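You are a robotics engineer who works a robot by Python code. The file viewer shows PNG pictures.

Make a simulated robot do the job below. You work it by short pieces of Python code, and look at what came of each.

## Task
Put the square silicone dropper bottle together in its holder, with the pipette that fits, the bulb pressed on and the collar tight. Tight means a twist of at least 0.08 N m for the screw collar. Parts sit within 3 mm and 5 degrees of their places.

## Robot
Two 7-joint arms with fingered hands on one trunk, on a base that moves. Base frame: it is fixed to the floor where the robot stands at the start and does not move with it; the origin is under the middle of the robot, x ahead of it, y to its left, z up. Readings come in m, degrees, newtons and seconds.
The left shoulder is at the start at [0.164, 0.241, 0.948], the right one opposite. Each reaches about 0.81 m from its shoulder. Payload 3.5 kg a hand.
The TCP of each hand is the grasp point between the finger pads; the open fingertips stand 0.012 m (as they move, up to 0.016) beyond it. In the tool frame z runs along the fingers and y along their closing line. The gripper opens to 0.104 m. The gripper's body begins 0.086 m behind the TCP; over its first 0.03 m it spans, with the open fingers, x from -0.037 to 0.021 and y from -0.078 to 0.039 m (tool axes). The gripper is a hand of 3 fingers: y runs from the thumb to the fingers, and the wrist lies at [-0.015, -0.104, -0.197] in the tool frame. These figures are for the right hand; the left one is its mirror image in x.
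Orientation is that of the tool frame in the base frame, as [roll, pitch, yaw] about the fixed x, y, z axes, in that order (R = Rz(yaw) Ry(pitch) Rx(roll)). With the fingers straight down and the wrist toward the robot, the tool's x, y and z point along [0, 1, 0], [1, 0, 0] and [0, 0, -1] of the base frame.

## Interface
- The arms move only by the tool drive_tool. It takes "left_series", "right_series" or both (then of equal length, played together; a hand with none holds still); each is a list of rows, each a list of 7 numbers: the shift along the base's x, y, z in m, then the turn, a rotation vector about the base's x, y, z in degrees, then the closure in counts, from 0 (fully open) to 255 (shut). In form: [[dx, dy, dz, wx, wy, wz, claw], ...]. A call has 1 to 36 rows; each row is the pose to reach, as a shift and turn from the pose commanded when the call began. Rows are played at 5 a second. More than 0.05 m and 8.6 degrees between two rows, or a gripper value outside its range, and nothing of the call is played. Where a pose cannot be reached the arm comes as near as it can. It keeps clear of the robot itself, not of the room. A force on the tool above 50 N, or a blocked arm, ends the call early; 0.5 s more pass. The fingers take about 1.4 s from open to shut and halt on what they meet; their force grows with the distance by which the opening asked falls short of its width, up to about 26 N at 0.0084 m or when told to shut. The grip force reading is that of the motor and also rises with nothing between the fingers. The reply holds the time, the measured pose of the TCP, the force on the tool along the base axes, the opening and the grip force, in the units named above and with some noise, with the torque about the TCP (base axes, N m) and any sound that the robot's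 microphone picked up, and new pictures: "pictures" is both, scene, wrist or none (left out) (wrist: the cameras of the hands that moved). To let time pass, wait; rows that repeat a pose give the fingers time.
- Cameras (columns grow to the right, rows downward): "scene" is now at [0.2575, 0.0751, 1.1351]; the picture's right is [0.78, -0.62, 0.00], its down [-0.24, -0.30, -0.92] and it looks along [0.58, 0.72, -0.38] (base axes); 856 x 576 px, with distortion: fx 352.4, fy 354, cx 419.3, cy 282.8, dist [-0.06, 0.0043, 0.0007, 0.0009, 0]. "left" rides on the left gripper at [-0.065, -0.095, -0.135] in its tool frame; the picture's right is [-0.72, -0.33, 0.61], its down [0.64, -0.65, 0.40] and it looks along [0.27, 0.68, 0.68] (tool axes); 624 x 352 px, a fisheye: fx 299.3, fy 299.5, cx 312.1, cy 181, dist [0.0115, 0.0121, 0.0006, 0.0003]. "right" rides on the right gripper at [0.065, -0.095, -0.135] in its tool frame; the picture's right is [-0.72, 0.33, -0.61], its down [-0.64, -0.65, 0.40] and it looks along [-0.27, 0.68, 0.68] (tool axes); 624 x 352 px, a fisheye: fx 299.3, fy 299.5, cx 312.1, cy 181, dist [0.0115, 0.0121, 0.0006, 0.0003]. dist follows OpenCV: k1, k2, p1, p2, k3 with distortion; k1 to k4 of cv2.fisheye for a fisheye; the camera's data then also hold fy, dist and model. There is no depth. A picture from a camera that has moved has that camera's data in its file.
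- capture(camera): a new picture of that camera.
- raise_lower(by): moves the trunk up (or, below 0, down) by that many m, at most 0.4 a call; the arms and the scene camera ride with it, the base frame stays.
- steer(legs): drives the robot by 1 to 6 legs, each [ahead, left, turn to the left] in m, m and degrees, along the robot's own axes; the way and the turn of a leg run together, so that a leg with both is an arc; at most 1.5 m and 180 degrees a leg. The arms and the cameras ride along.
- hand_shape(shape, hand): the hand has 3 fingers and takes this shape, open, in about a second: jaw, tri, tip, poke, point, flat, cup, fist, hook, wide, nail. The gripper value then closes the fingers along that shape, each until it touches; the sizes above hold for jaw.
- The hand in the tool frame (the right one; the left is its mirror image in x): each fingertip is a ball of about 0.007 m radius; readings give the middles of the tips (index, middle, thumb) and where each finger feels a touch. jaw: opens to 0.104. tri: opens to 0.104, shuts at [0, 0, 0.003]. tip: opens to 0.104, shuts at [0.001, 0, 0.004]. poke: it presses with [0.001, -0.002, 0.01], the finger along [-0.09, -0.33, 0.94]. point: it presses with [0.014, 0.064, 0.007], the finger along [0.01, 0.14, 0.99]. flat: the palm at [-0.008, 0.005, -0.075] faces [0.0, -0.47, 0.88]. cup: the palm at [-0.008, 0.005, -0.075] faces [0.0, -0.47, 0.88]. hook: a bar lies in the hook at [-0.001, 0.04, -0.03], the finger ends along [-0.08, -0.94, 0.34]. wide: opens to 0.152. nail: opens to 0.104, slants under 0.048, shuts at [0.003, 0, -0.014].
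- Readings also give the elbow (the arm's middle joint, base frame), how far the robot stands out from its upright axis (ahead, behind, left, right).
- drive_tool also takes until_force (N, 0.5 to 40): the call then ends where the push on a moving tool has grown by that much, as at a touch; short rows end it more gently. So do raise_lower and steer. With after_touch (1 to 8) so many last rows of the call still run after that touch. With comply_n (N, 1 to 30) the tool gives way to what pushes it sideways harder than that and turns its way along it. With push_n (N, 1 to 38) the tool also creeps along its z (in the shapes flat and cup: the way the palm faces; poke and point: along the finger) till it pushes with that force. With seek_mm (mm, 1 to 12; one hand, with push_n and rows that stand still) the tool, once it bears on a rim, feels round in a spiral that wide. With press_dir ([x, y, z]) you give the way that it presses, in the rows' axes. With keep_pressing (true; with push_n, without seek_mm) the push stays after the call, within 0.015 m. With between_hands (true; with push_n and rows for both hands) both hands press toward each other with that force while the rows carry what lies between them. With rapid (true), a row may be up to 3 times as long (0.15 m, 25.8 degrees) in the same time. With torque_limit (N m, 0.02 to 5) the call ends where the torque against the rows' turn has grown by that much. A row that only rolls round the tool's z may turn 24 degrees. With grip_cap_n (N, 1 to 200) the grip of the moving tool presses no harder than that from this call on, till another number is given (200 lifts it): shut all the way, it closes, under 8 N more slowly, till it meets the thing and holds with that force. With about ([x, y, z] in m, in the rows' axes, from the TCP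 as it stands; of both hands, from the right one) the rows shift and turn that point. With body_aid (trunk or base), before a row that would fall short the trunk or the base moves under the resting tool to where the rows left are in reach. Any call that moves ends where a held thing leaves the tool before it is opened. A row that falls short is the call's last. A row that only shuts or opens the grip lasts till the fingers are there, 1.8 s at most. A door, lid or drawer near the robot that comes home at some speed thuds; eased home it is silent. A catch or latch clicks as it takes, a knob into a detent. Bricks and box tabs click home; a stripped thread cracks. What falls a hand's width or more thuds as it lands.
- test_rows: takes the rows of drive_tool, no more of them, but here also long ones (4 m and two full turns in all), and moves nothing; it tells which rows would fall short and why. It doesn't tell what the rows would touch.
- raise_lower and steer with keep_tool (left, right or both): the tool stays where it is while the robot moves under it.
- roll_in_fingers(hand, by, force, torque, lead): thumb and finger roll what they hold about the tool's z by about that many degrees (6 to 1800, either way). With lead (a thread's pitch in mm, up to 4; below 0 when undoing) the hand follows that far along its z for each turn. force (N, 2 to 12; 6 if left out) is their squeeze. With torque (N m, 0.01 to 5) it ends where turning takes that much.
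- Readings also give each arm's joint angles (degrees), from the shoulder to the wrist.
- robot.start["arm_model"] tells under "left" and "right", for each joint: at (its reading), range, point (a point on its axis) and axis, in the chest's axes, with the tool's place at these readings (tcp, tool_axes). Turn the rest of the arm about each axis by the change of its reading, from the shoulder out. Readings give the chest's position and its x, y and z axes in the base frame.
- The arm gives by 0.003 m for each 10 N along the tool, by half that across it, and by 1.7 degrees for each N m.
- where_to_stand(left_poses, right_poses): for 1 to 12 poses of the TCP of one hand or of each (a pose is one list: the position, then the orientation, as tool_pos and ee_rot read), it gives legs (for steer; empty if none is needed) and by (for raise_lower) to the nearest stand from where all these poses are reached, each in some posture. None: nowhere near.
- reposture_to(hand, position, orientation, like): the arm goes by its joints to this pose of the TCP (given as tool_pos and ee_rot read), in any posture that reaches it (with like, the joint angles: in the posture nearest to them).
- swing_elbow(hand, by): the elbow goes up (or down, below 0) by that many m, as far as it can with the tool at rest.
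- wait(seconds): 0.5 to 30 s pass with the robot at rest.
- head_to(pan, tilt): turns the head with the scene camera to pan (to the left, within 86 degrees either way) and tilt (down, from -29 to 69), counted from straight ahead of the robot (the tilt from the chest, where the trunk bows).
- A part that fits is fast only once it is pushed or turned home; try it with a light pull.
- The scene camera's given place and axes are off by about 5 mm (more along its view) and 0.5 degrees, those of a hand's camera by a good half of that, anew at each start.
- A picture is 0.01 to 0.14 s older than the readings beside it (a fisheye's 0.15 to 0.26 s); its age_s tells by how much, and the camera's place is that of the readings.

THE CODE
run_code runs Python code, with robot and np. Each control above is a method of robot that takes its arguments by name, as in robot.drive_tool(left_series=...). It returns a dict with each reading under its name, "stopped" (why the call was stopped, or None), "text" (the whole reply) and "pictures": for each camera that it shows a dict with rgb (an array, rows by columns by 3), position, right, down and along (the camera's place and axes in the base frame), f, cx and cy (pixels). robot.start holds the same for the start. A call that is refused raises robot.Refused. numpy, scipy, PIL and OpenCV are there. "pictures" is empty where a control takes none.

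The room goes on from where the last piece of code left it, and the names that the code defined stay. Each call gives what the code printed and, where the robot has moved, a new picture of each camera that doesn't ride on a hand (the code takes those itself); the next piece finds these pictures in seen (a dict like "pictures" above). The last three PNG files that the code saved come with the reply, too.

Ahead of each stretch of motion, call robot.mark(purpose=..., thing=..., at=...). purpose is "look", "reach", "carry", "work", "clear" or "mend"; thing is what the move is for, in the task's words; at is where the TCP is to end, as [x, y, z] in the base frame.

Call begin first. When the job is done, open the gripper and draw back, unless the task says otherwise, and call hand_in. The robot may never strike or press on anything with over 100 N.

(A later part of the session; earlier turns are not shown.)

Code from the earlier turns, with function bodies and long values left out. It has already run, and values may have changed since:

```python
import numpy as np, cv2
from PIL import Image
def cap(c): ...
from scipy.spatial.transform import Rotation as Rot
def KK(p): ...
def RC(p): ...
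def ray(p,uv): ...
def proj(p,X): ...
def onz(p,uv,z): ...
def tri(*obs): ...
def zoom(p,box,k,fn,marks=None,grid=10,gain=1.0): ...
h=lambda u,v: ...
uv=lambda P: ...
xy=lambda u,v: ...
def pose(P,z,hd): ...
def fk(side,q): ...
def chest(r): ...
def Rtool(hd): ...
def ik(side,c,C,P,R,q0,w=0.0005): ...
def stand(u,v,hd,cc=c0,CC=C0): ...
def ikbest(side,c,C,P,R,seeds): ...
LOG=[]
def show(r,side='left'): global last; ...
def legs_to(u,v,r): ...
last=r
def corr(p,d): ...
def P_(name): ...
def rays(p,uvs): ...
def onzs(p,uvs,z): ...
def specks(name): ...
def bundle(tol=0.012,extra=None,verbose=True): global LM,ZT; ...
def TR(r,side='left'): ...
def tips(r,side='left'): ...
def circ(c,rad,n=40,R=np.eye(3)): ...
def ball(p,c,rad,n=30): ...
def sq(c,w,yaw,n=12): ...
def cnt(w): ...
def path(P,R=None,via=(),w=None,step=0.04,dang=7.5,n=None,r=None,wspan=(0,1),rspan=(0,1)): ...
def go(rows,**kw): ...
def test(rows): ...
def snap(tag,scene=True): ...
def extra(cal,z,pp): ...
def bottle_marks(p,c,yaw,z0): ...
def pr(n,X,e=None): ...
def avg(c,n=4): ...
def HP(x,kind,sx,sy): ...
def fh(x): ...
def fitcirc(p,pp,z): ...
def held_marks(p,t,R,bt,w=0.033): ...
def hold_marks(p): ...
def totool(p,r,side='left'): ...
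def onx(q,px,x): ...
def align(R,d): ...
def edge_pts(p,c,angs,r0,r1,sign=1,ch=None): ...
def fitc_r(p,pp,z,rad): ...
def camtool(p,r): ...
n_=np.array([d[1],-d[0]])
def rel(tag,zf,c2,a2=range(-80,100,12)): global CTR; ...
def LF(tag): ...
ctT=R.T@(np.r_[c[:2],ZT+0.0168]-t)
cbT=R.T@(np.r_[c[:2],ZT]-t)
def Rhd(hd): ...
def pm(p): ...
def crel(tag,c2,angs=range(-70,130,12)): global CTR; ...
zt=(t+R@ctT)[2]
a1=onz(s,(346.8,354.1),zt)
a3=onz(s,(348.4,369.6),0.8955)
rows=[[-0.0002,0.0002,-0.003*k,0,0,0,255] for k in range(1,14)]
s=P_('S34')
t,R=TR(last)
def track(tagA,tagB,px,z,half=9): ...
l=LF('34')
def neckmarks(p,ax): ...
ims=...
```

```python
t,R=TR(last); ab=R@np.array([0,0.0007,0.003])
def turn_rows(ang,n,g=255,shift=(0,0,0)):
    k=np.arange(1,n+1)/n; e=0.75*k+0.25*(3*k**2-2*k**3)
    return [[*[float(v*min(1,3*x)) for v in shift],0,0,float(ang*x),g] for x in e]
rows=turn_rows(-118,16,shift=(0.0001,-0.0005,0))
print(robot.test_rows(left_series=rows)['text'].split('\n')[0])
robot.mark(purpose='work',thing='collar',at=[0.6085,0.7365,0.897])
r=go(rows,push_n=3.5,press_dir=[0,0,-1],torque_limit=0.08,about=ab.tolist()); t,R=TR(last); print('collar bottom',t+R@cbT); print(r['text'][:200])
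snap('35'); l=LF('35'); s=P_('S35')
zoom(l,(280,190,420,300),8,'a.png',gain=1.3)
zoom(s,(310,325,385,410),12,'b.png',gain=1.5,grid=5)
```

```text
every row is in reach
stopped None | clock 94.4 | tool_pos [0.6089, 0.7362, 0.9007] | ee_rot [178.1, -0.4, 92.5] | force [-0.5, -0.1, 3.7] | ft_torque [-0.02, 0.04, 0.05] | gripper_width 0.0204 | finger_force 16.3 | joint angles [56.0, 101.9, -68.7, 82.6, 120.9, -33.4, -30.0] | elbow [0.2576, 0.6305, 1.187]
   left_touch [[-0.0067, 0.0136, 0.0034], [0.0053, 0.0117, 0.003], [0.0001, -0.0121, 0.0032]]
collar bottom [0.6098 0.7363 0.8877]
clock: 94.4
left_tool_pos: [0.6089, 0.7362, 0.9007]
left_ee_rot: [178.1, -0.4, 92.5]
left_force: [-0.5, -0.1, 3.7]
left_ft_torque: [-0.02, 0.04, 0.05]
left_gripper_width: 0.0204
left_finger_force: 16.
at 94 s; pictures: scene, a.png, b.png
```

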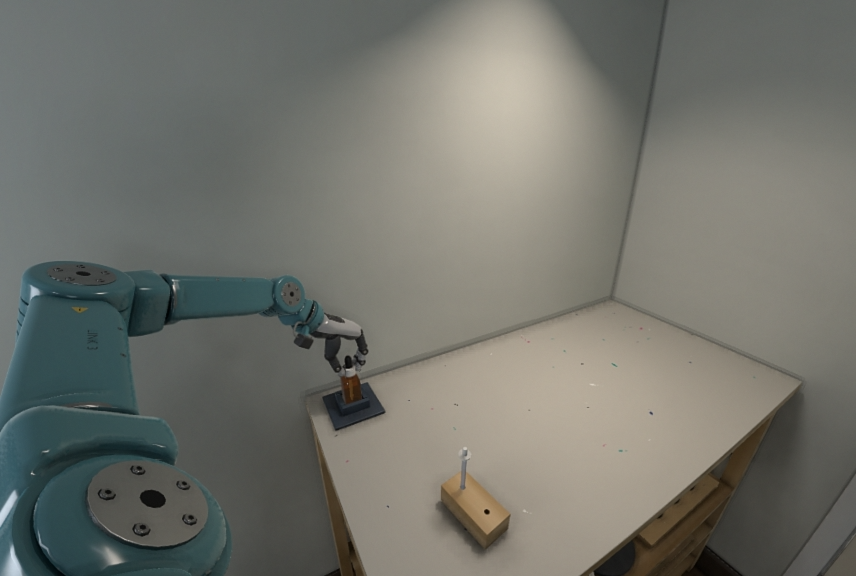

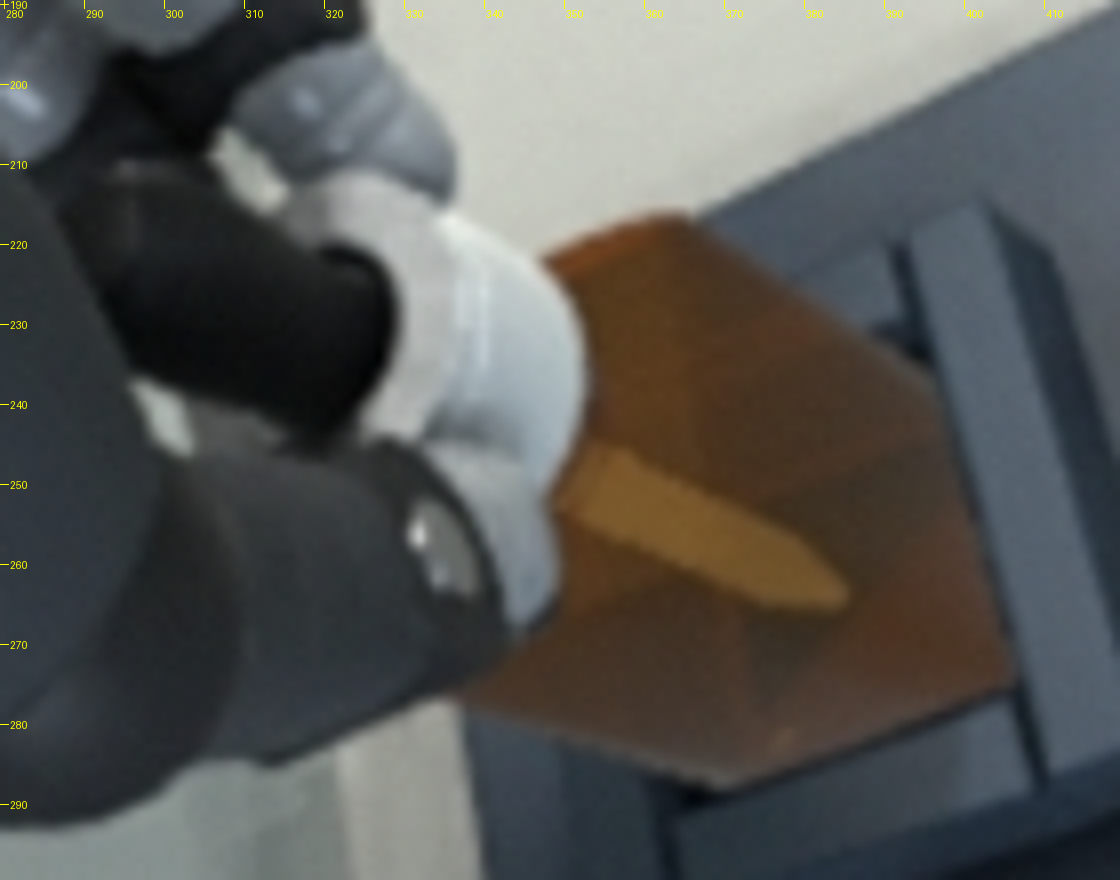

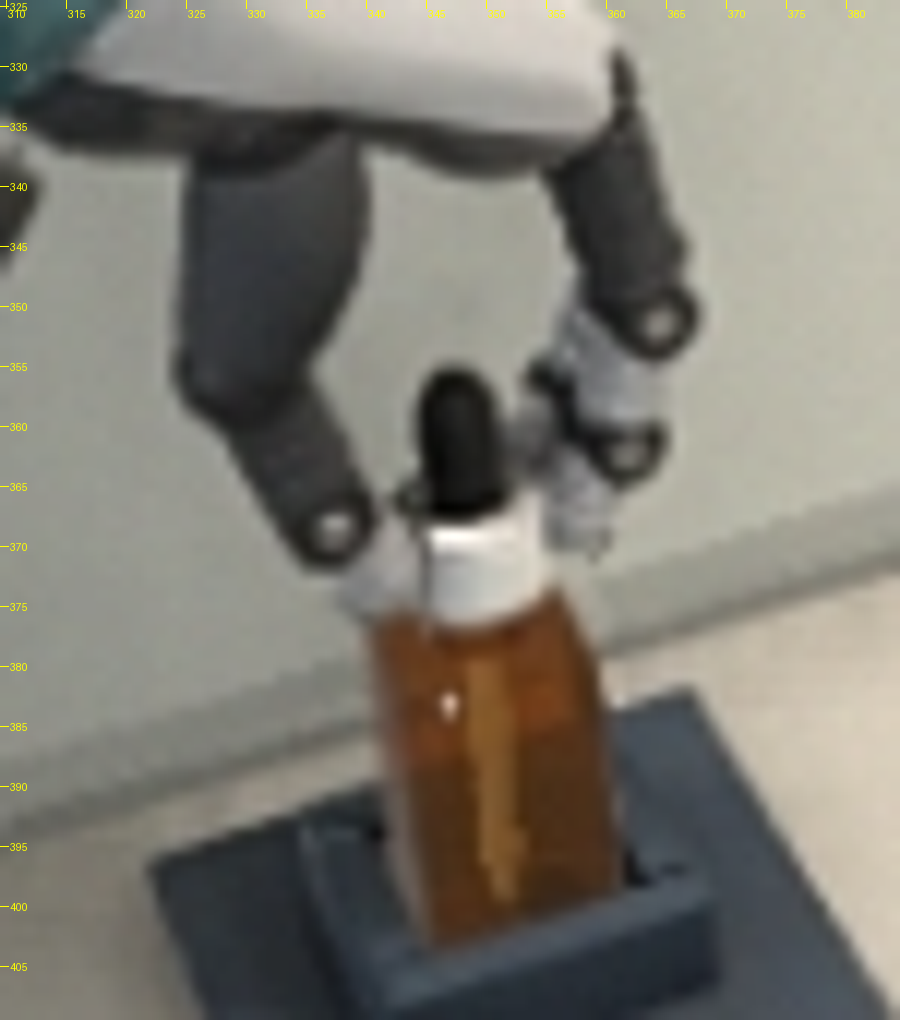

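```python
AX=np.array([0.6087,0.7365])
def heading(R): return np.degrees(np.arctan2(R[1,1],R[0,1]))
def regrip(hd=118,dz=0.0015,level=False,cap_n=16):
    t,R=TR(last); g=cnt(0.040); ang=hd-heading(R)
    Rl=Rot.from_matrix(align(R,np.array([0,0,1.]))@R.T) if level else Rot.identity()
    Rend=Rot.from_euler('z',ang,degrees=True).as_matrix()@Rl.as_matrix()@R
    d=np.r_[AX-(t+Rend@np.array([0,0.0005,0.003]))[:2],dz]
    rows=[[0,0,dz*0.7,0,0,0,g]]
    if level: rows.append([0,0,dz,*Rl.as_rotvec(degrees=True),g])
    n=8; k=np.arange(1,n+1)/n
    for x in 0.6*k+0.4*(3*k**2-2*k**3):
        rows.append([d[0]*x,d[1]*x,dz,*(Rot.from_euler('z',ang*x,degrees=True)*Rl).as_rotvec(degrees=True),g])
    rows.append(rows[-1][:6]+[255])
    return [[float(v) for v in r_] for r_ in rows]
rows=regrip(level=True); test(rows)
go(rows,grip_cap_n=16); print(last['left_fingertips'])
snap('36'); l=LF('36'); s=P_('S36')
zoom(l,(280,190,420,300),8,'a.png',gain=1.3)
zoom(s,(310,325,385,410),12,'b.png',gain=1.5,grid=5)
```

```text
11 rows: every row is in reach
stopped None | clock 98.3 | tool_pos [0.6089, 0.7357, 0.9013] | ee_rot [-180.0, 0.5, -152.2] | force [-0.3, -0.1, 0.0] | ft_torque [0.01, -0.03, 0.02] | gripper_width 0.0204 | finger_force 11.1 | joint angles [55.7, 74.8, -44.3, 81.0, 45.6, -107.6, 114.0] | elbow [0.3609, 0.6161, 1.1004]
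   left_touch [[-0.0044, 0.012, 0.0044], [0.0058, 0.01, 0.0037], [-0.001, -0.012, 0.0033]]
[[-0.009, 0.0161, 0.0029], [0.0094, 0.0151, 0.0031], [-0.0007, -0.0193, 0.0033]]
at 98 s; pictures: scene, a.png, b.png
```

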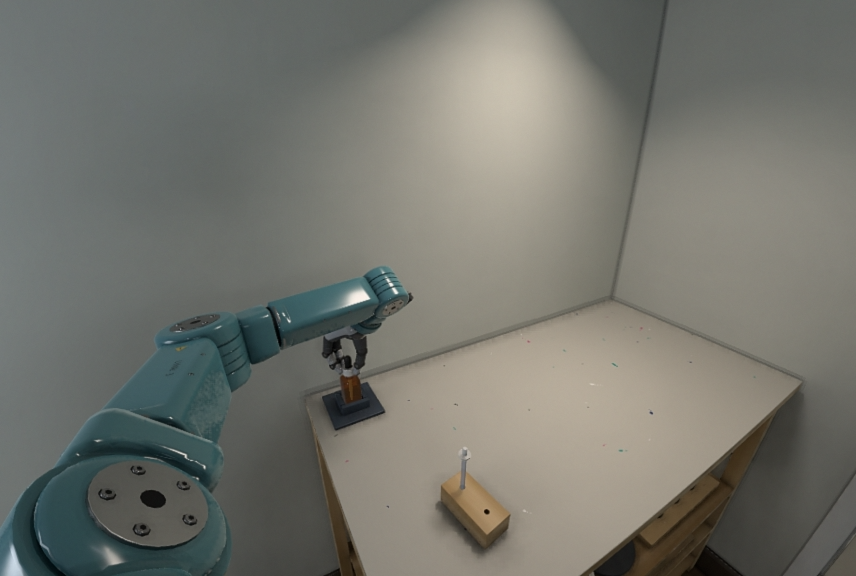

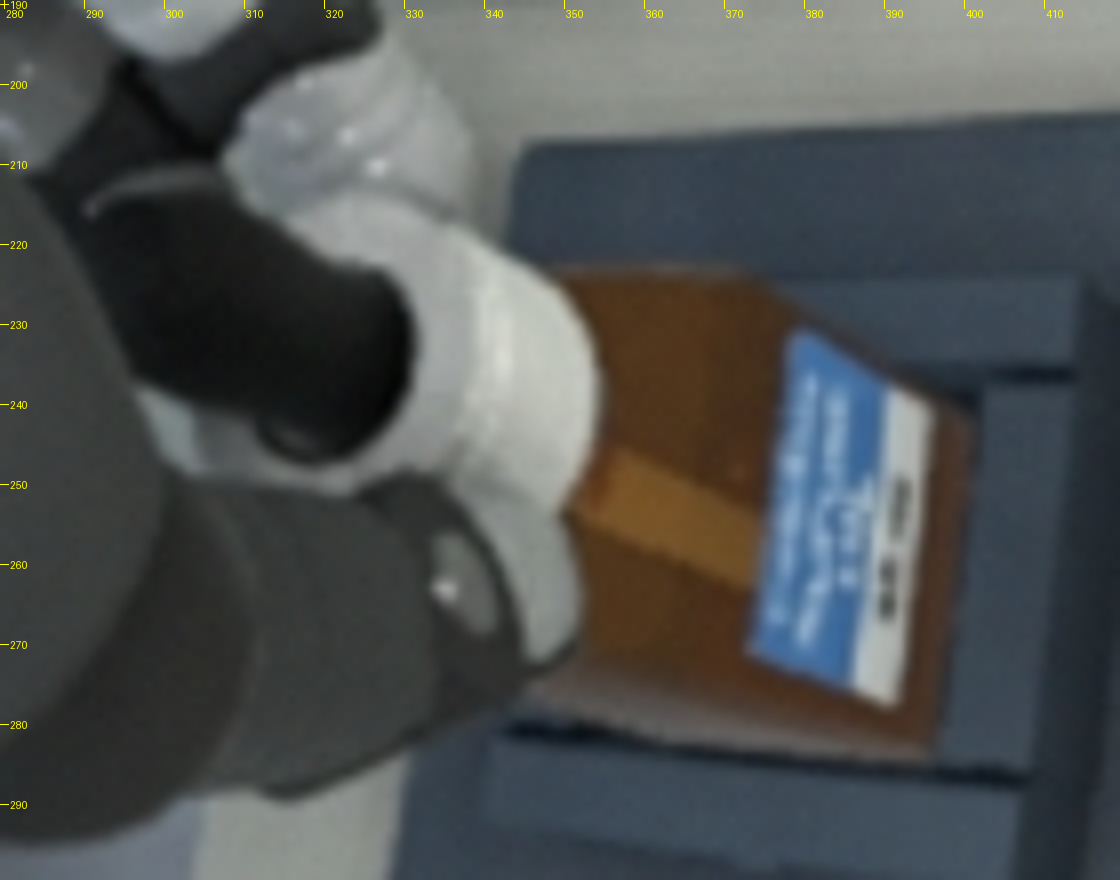

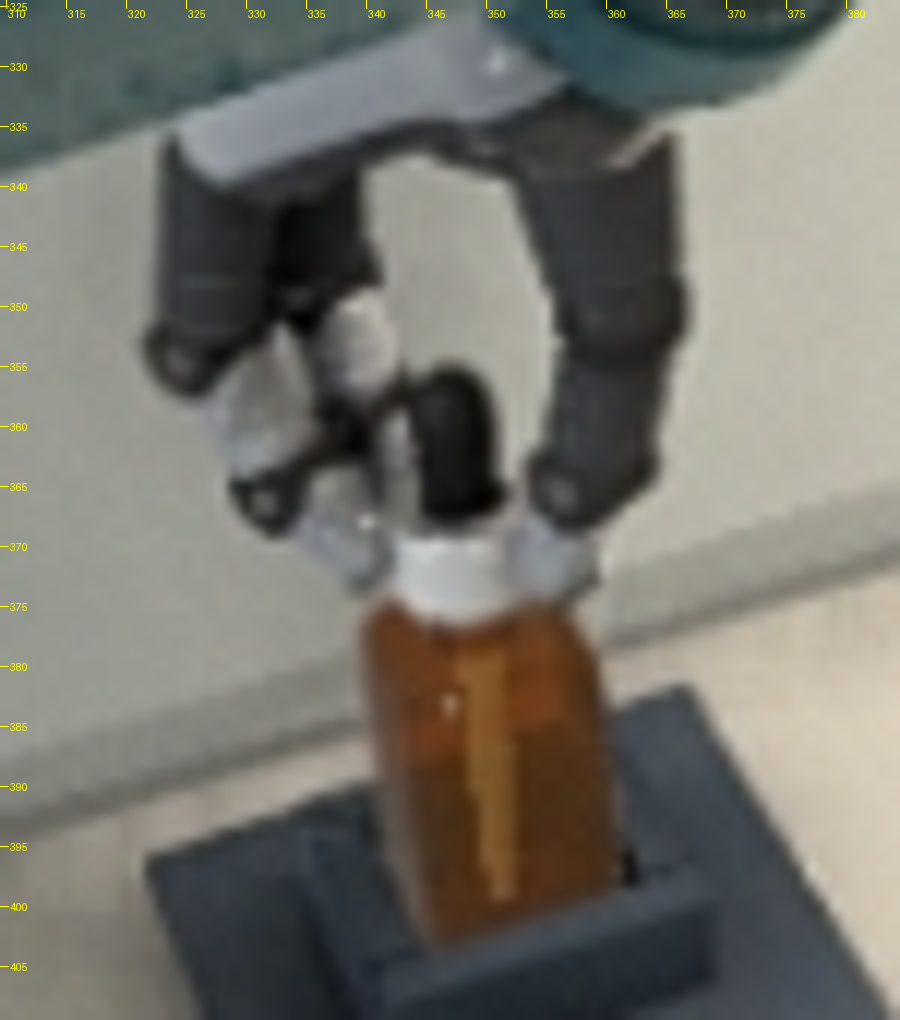

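```python
def axis_tool():
    f=np.array(last['left_fingertips']); return np.array([0.0,0.7*((f[0,1]+f[1,1])/4+f[2,1]/2+0.001),0.003])
def stroke(limit=0.07,end=0,n=14):
    t,R=TR(last); z0=t[2]
    r=go(turn_rows(end-heading(R),n),push_n=3,press_dir=[0,0,-1],torque_limit=limit,about=(R@axis_tool()).tolist())
    t,R=TR(last); print('   heading %.1f  z %.4f  dz %.4f'%(heading(R),t[2],t[2]-z0)); return r
def look(tag):
    snap(tag); zoom(LF(tag),(280,190,420,300),8,'a.png',gain=1.3); zoom(P_('S'+tag),(310,325,385,410),12,'b.png',gain=1.5,grid=5)
stroke(); look('37')
```

```text
stopped None | clock 101.7 | tool_pos [0.6089, 0.7355, 0.8994] | ee_rot [-179.9, 0.5, 90.0] | force [1.1, 0.7, 2.5] | ft_torque [0.03, -0.02, 0.02] | gripper_width 0.0198 | finger_force 15.3 | joint angles [52.6, 100.4, -64.4, 79.6, 123.0, -37.7, -33.8] | elbow [0.2675, 0.6322, 1.1802]
   left_touch [[-0.0065, 0.012, 0.0025], [0.0061, 0.011, 0.0058], [-0.0001, -0.0127, 0.002]]
   heading -0.0  z 0.8994  dz -0.0019
at 102 s; pictures: scene, a.png, b.png
```

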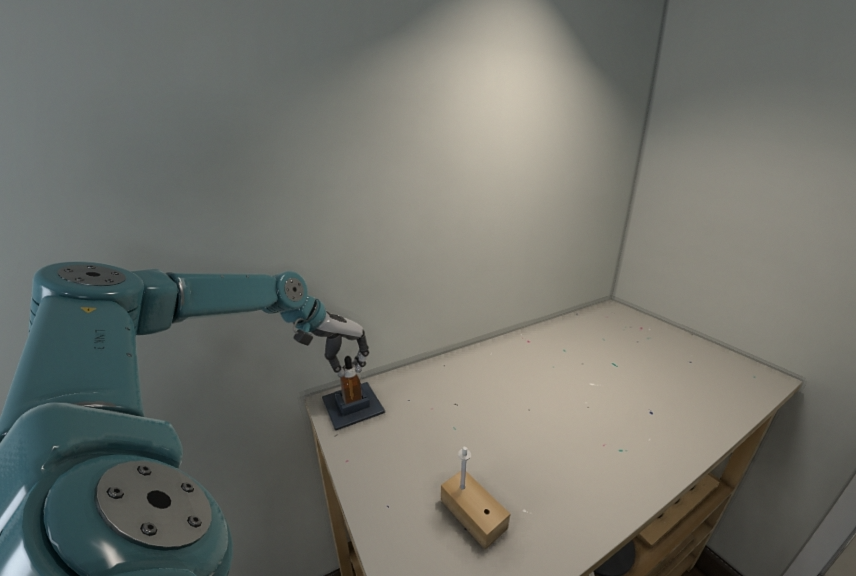

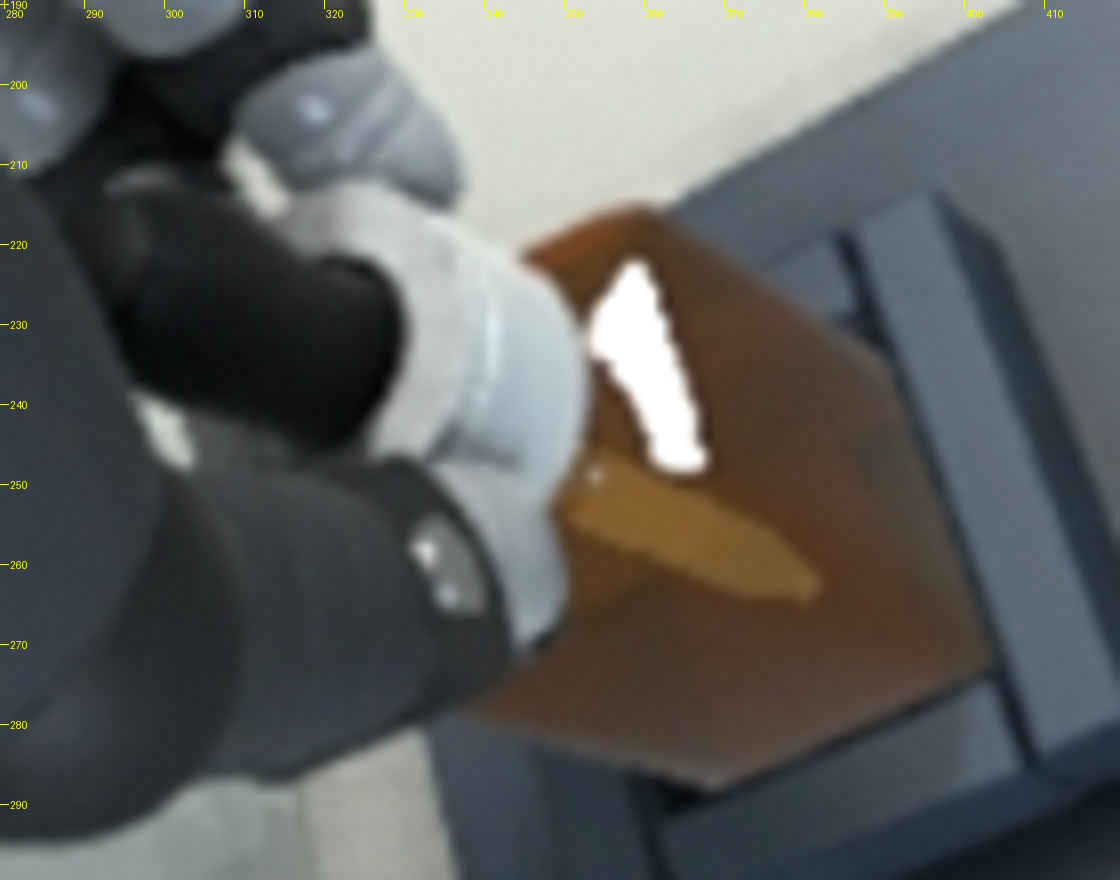

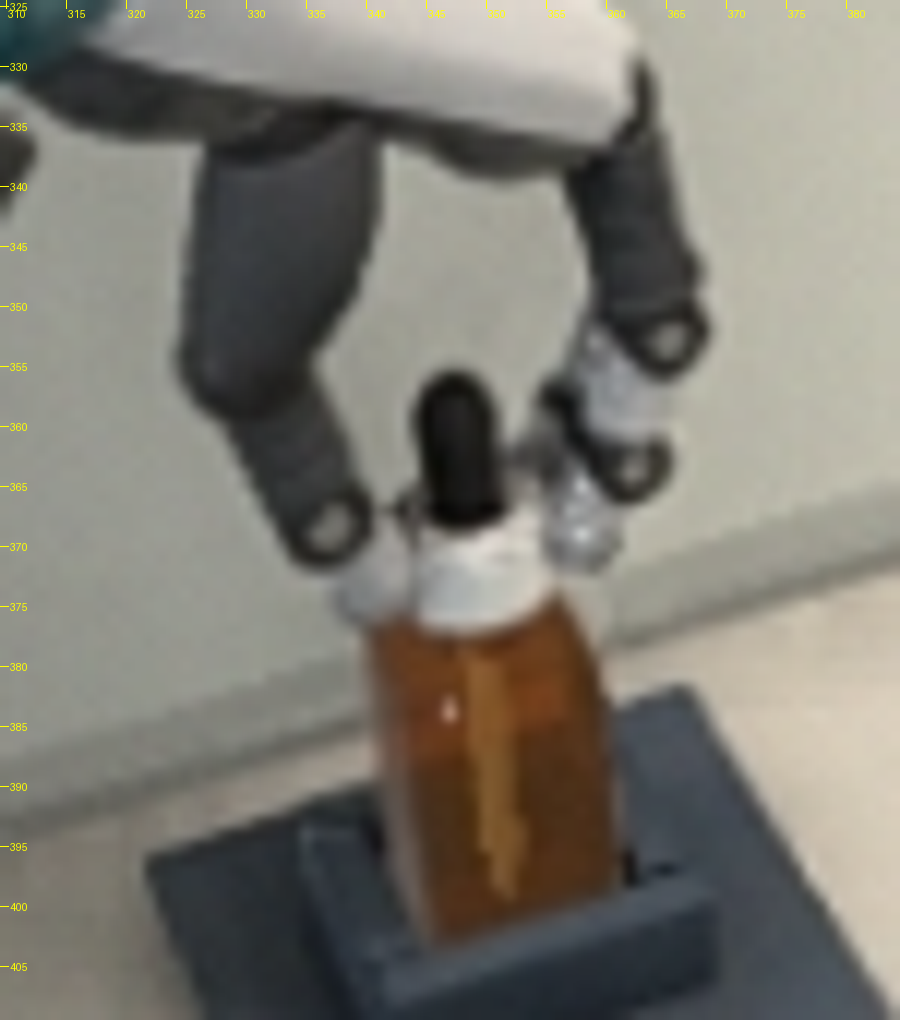

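```python
NS=2
for i in range(2):
    go(regrip(dz=0.0012),grip_cap_n=16)
    if last['stopped']: break
    r=stroke(); NS+=1
    if r['stopped'] or r.get('left_heard') or r.get('heard'): break
look('38'); print(NS)
```

```text
stopped None | clock 106.4 | tool_pos [0.6082, 0.7364, 0.8987] | ee_rot [-179.6, 0.7, -152.3] | force [0.4, -0.1, 0.6] | ft_torque [0.0, -0.02, 0.02] | gripper_width 0.0198 | finger_force 9.3 | joint angles [50.5, 73.0, -37.0, 80.4, 42.6, -108.4, 112.5] | elbow [0.3649, 0.6161, 1.0919]
   left_touch [[-0.0071, 0.0119, 0.0038], [0.0062, 0.0104, 0.0047], [-0.0012, -0.0132, 0.0024]]
stopped None | clock 109.7 | tool_pos [0.6125, 0.735, 0.8975] | ee_rot [-179.9, 0.6, 90.5] | force [-1.8, 1.0, 2.4] | ft_torque [0.02, 0.05, 0.01] | gripper_width 0.0188 | finger_force 16.0 | joint angles [47.3, 100.1, -60.6, 79.3, 124.0, -36.5, -33.5] | elbow [0.2745, 0.6312, 1.1847]
   left_touch [[-0.0062, 0.0116, 0.002], [0.0061, 0.011, 0.0046], [-0.0002, -0.0127, 0.003]]
   heading 0.5  z 0.8975  dz -0.0012
stopped None | clock 114.5 | tool_pos [0.6068, 0.7356, 0.8967] | ee_rot [-179.8, 0.7, -152.0] | force [-0.3, 0.5, 0.5] | ft_torque [-0.02, -0.01, -0.01] | gripper_width 0.0208 | finger_force 11.2 | joint angles [46.7, 71.9, -31.8, 81.1, 40.5, -109.6, 111.7] | elbow [0.3642, 0.6106, 1.084]
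   left_touch [[-0.0067, 0.0124, 0.0044], [0.0066, 0.0113, 0.0042], [-0.0011, -0.0133, 0.0035]]
stopped None | clock 117.8 | tool_pos [0.6083, 0.7362, 0.8949] | ee_rot [179.7, 0.6, 89.8] | force [1.4, 0.4, 3.4] | ft_torque [0.0, 0.01, -0.02] | gripper_width 0.0191 | finger_force 16.0 | joint angles [46.5, 100.8, -61.1, 79.2, 127.3, -35.8, -36.9] | elbow [0.2713, 0.6317, 1.1858]
   left_touch [[-0.0083, 0.0121, 0.0027], [0.0057, 0.0101, 0.0041], [-0.0015, -0.013, 0.0029]]
   heading -0.2  z 0.8949  dz -0.0018
4
at 118 s; pictures: scene, a.png, b.png
```

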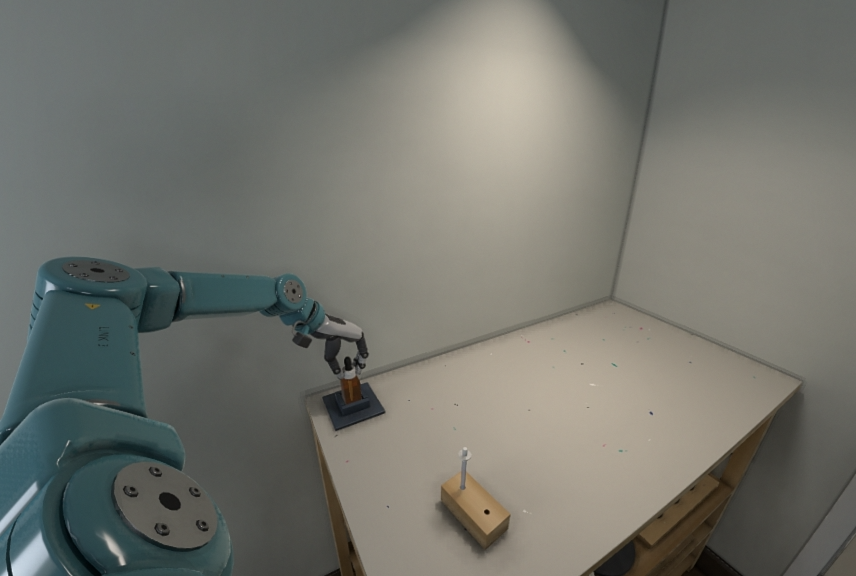

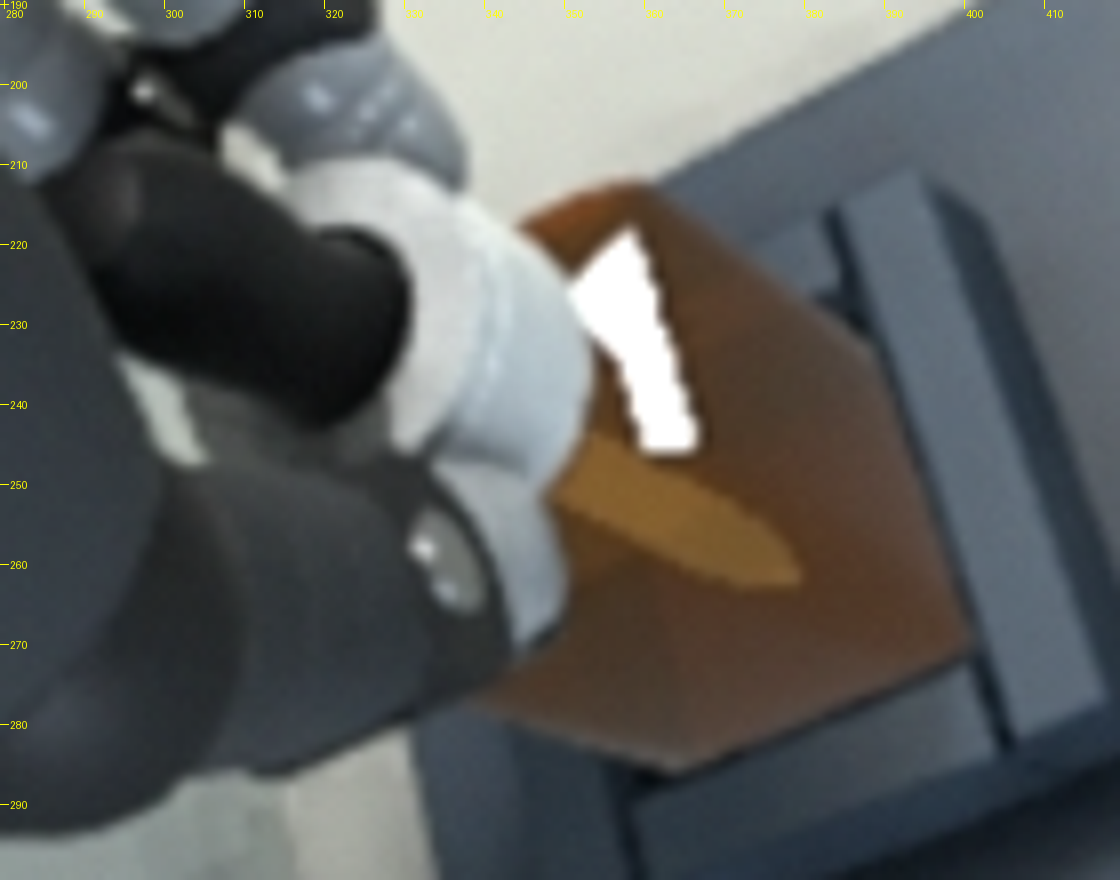

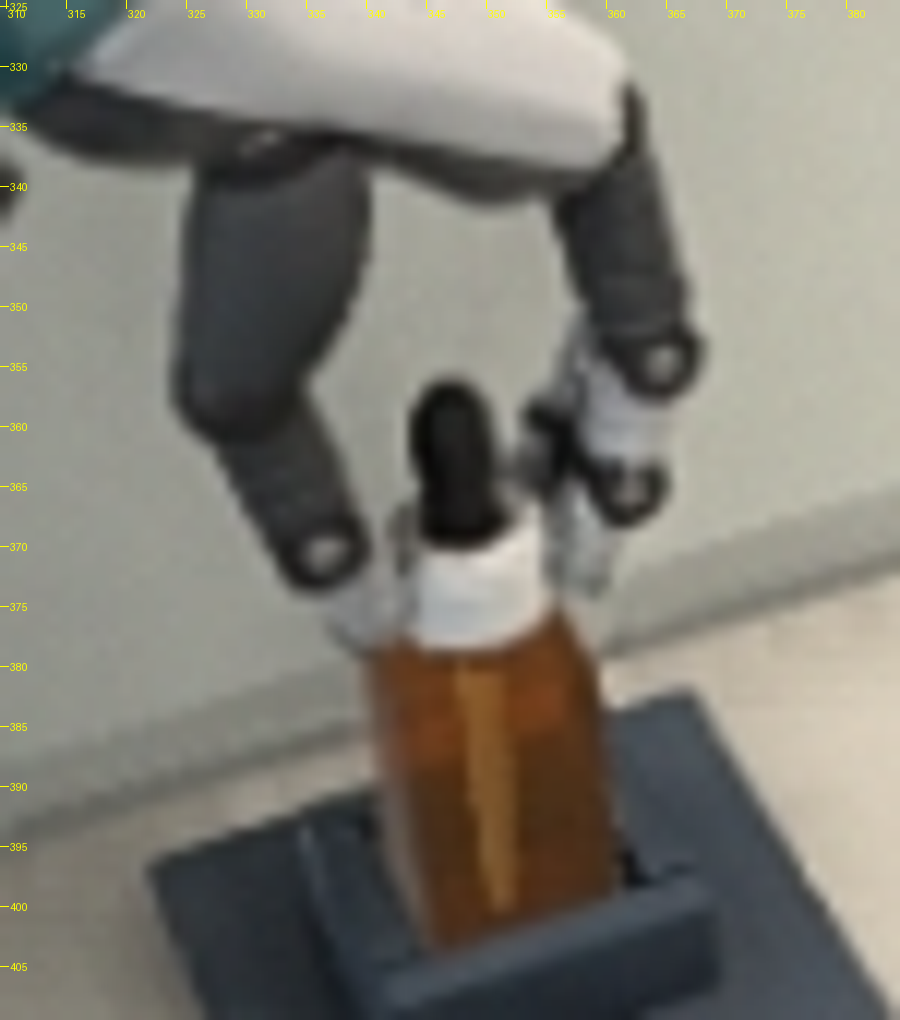

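```python
for i in range(2):
    go(regrip(dz=0.002),grip_cap_n=16)
    if last['stopped']: break
    r=stroke(); NS+=1
    if r['stopped'] or r.get('heard'): break
look('39'); print(NS)
```

```text
stopped None | clock 121.5 | tool_pos [0.6073, 0.7341, 0.8959] | ee_rot [-179.6, 0.4, -152.0] | force [0.0, 0.1, -0.5] | ft_torque [0.0, 0.03, 0.0] | gripper_width 0.0202 | finger_force 11.3 | joint angles [44.4, 71.1, -27.7, 81.4, 39.0, -110.8, 110.4] | elbow [0.3605, 0.6065, 1.0739]
   left_touch [[-0.0065, 0.0124, 0.0039], [0.0048, 0.0109, 0.0036], [-0.0012, -0.013, 0.0022]]
stopped stopped in row 14 (left hand): the torque grew by the amount asked; the commanded pose is now the measured one | clock 125.2 | tool_pos [0.6064, 0.7353, 0.8947] | ee_rot [179.7, 0.5, 90.5] | force [0.4, 0.9, 0.9] | ft_torque [0.01, -0.05, 0.07] | gripper_width 0.019 | finger_force 16.0 | joint angles [45.2, 101.6, -60.3, 80.1, 127.4, -35.0, -35.8] | elbow [0.2695, 0.6299, 1.1904]
   left_touch [[-0.008, 0.0134, 0.0044], [0.0053, 0.0093, 0.0033], [-0.003, -0.0116, 0.0026]]
   heading 0.5  z 0.8947  dz -0.0012
5
at 125 s; pictures: scene, a.png, b.png
```

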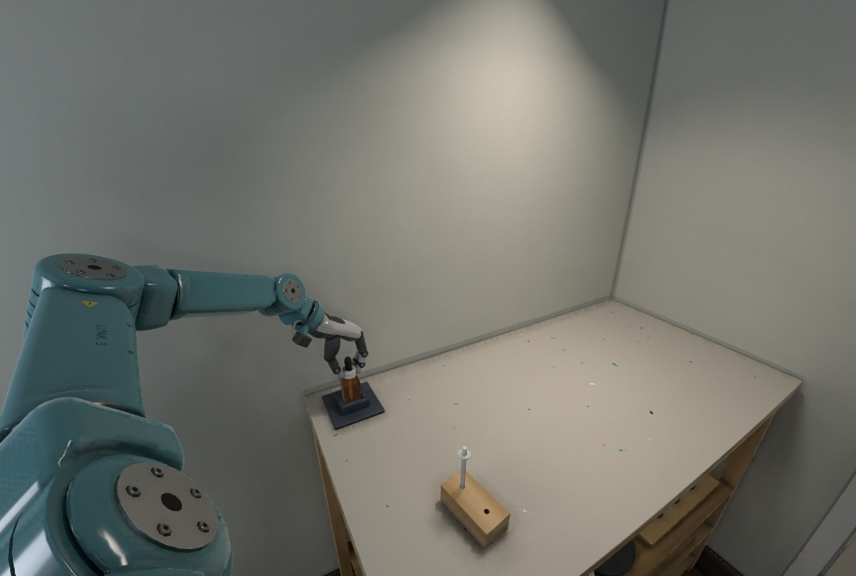

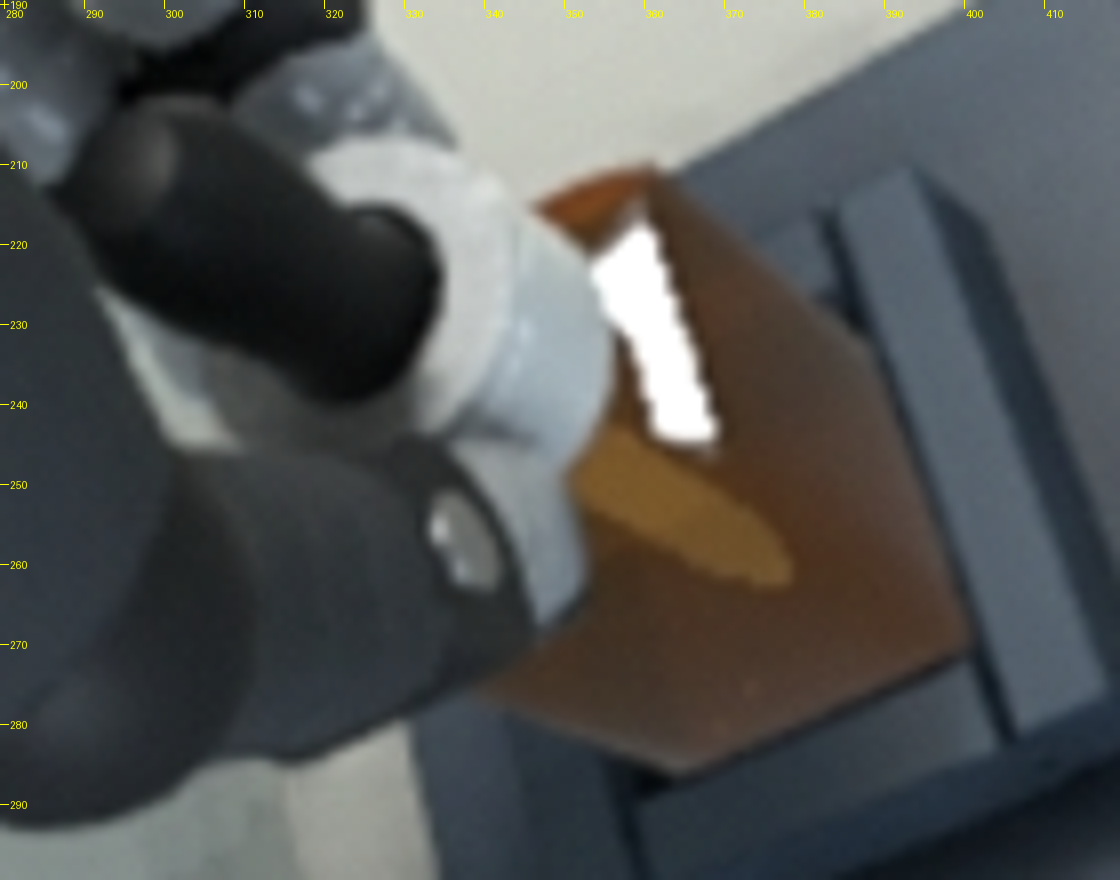

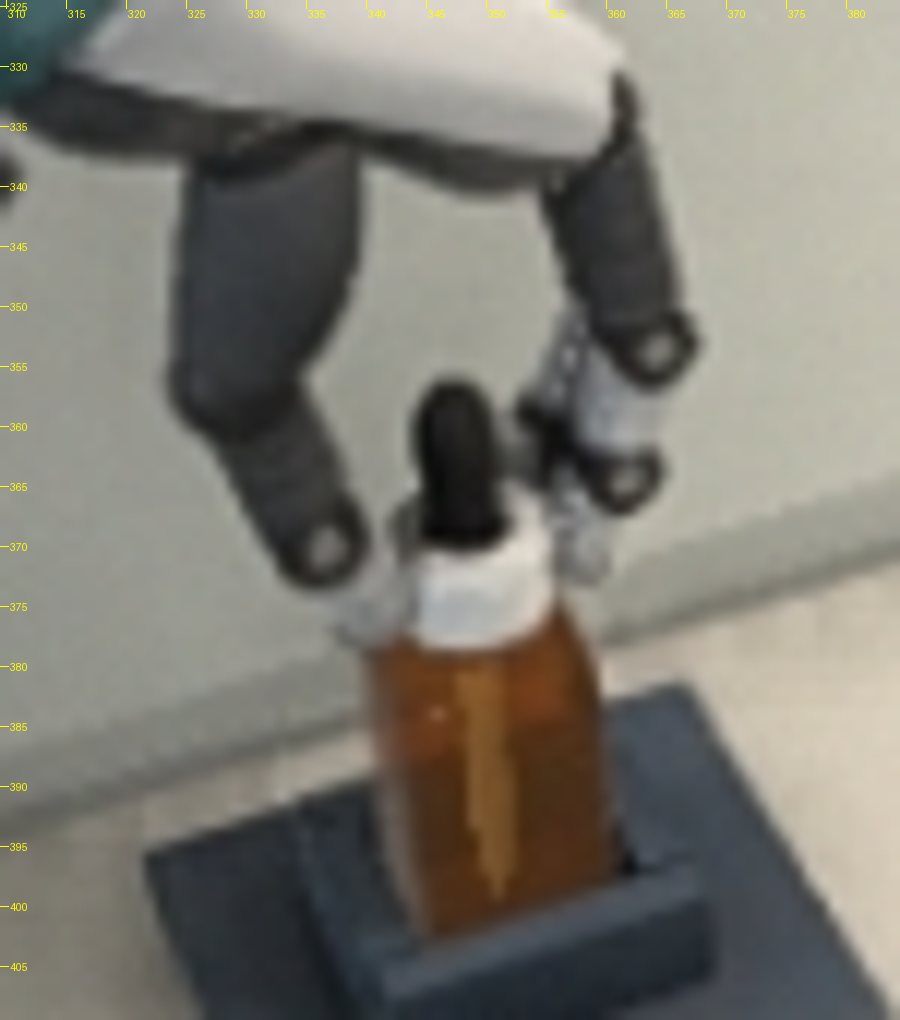

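```python
go(regrip(hd=75,dz=0.0005),grip_cap_n=20); print(last['left_fingertips'])
t,R=TR(last)
rows=[[0,0,0,0,0,0,255]]*2+[[0,0,0,0,0,-3.0*k,255] for k in range(1,24)]
r=go(rows,push_n=4,press_dir=[0,0,-1],torque_limit=0.12,about=(R@axis_tool()).tolist()); t,R=TR(last); print(heading(R),last['left_fingertips'])
T=[]
for i in range(6):
    q=robot.capture(camera='left'); T.append(q.get('left_ft_torque'))
print(T)
look('40')
```

```text
stopped None | clock 129.8 | tool_pos [0.6109, 0.7362, 0.896] | ee_rot [179.8, 0.6, 165.2] | force [0.1, -0.3, 0.0] | ft_torque [0.0, -0.03, 0.0] | gripper_width 0.0206 | finger_force 14.7 | joint angles [20.1, 96.6, -28.0, 97.3, 55.1, -68.8, 93.5] | elbow [0.3006, 0.633, 1.1752]
   left_touch [[-0.0062, 0.0124, 0.0036], [0.0061, 0.013, 0.0025], [-0.0011, -0.0116, 0.0026]]
[[-0.0088, 0.0172, 0.0051], [0.0097, 0.0182, 0.0028], [-0.0006, -0.0169, 0.0039]]
stopped stopped in row 10 (left hand): the torque grew by the amount asked; the commanded pose is now the measured one | clock 132.7 | tool_pos [0.6091, 0.7348, 0.8942] | ee_rot [179.8, 0.6, 145.8] | force [-0.4, -0.3, 0.5] | ft_torque [-0.04, -0.02, 0.13] | gripper_width 0.0175 | finger_force 19.6 | joint angles [20.7, 105.6, -38.6, 98.7, 60.0, -45.9, 81.1] | elbow [0.2907, 0.6253, 1.218]
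   left_touch [[-0.0059, 0.0124, 0.0036], [0.0077, 0.0113, 0.0039], [-0.0025, -0.0118, 0.003]]
55.80209436532873 [[-0.0093, 0.0162, 0.0037], [0.0098, 0.0146, 0.0028], [-0.0025, -0.0166, 0.0031]]
[None, None, None, None, None, None]
at 133 s; pictures: scene, a.png, b.png
```

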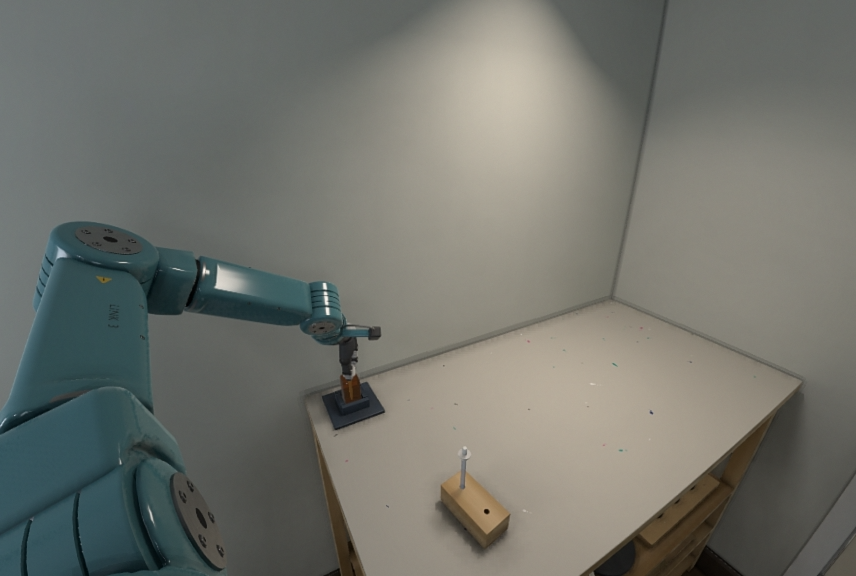

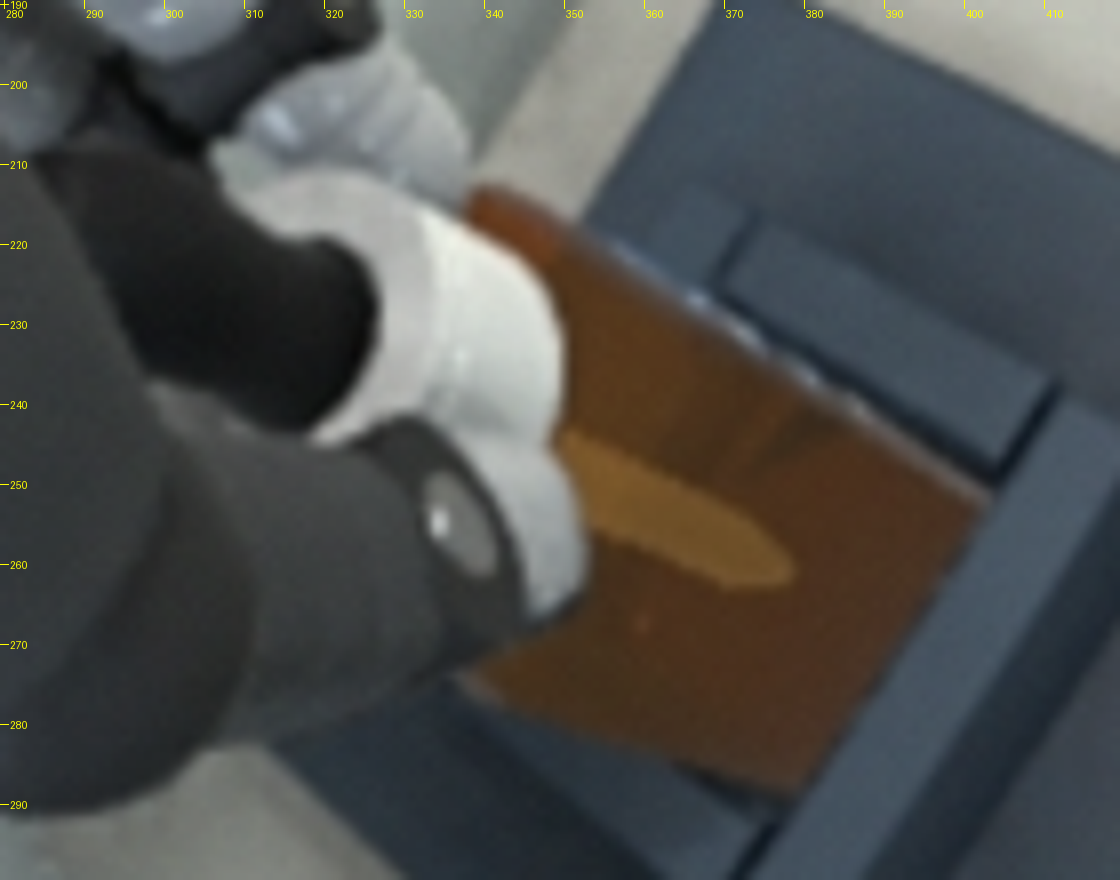

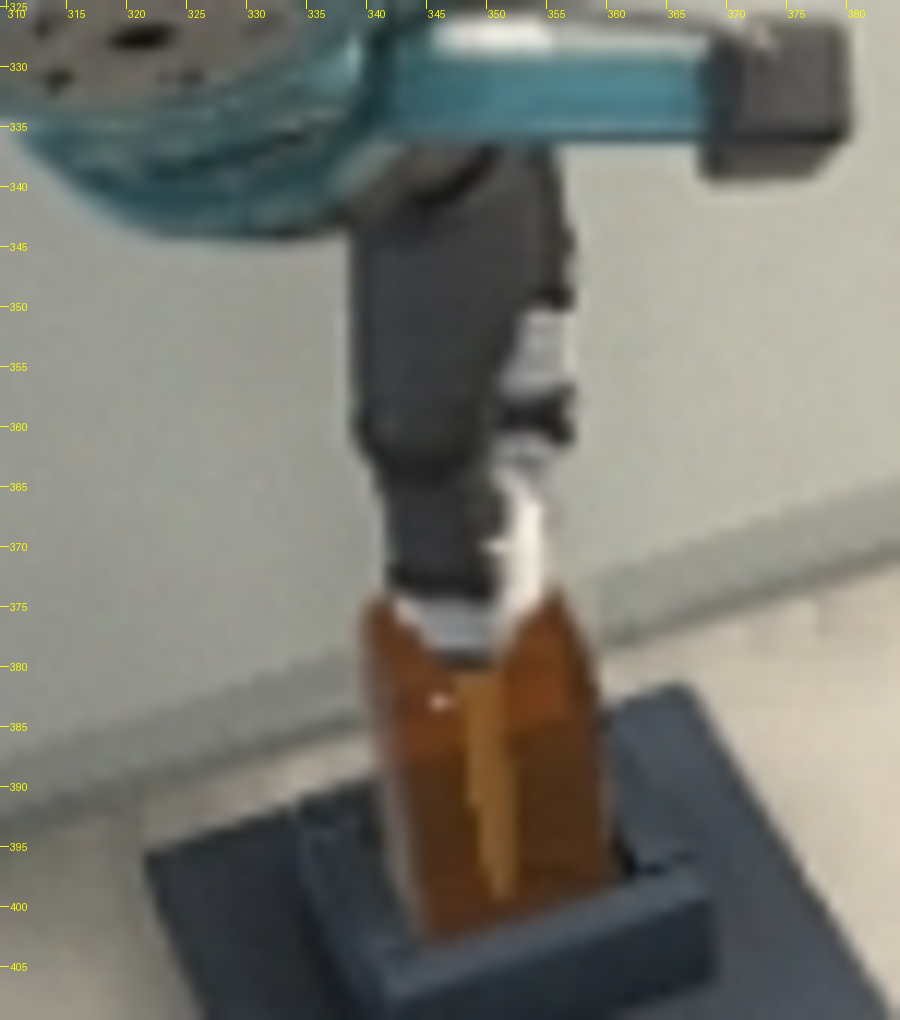

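```python
T=[]
for i in range(4):
    r=robot.wait(seconds=0.5); T.append(r['left_ft_torque']); 
last=r; T=np.array(T); print(T,T.mean(0),r.get('left_mean force'),r.get('heard'))
free=np.array([x['left_ft_torque'] for x in LOG if x.get('left_finger_force',9)<1]); print('unloaded torque z: mean %.3f sd %.3f n %d'%(free[:,2].mean(),free[:,2].std(),len(free)))
print([ (x['clock'],x['heard']) for x in LOG if x.get('heard')])
```

```text
[[-0.03  0.04  0.13]
 [-0.04 -0.01  0.13]
 [ 0.01 -0.05  0.14]
 [-0.02  0.01  0.15]] [-0.02   -0.0025  0.1375] [-0.4, -1.15, 0.71] None
unloaded torque z: mean 0.004 sd 0.020 n 13
[(69.7, 'snap')]
at 135 s; pictures: scene
```

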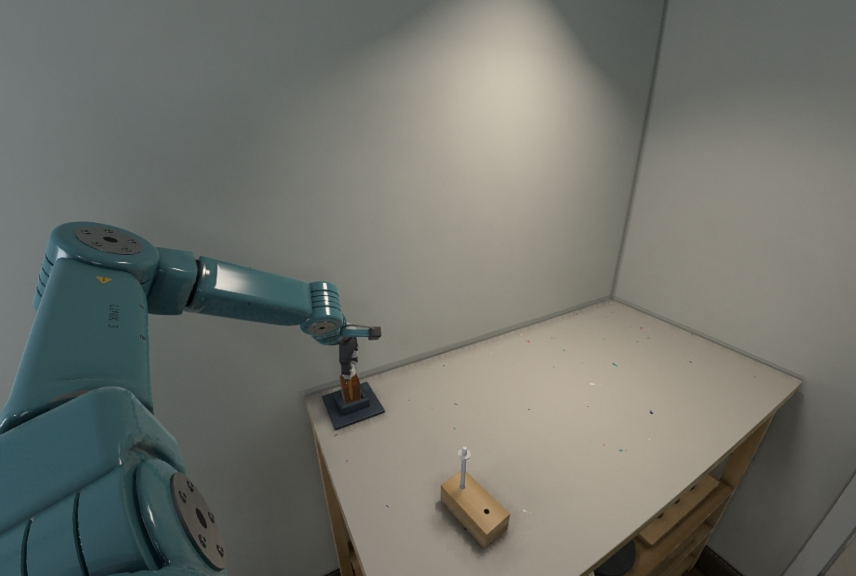

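```python
snap('41')
def bm(p,c,yaw,z0=0.8081): 
    return np.vstack([proj(p,sq([*c,z0+0.062],.033,yaw,8)),proj(p,sq([*c,z0+0.022],.033,yaw,8))])
ims=[]
for k in ('41','36','28'):
    p=LF(k); ims.append(np.array(zoom(p,(325,195,425,305),6,None,gain=1.9)))
Image.fromarray(np.hstack(ims)).save('a.png')
ims=[np.array(zoom(P_('S'+k),(325,350,375,415),12,None,gain=1.7,grid=5)) for k in('41','39','28')]
Image.fromarray(np.hstack(ims)).save('b.png')
```

```text
at 135 s; pictures: a.png, b.png
```

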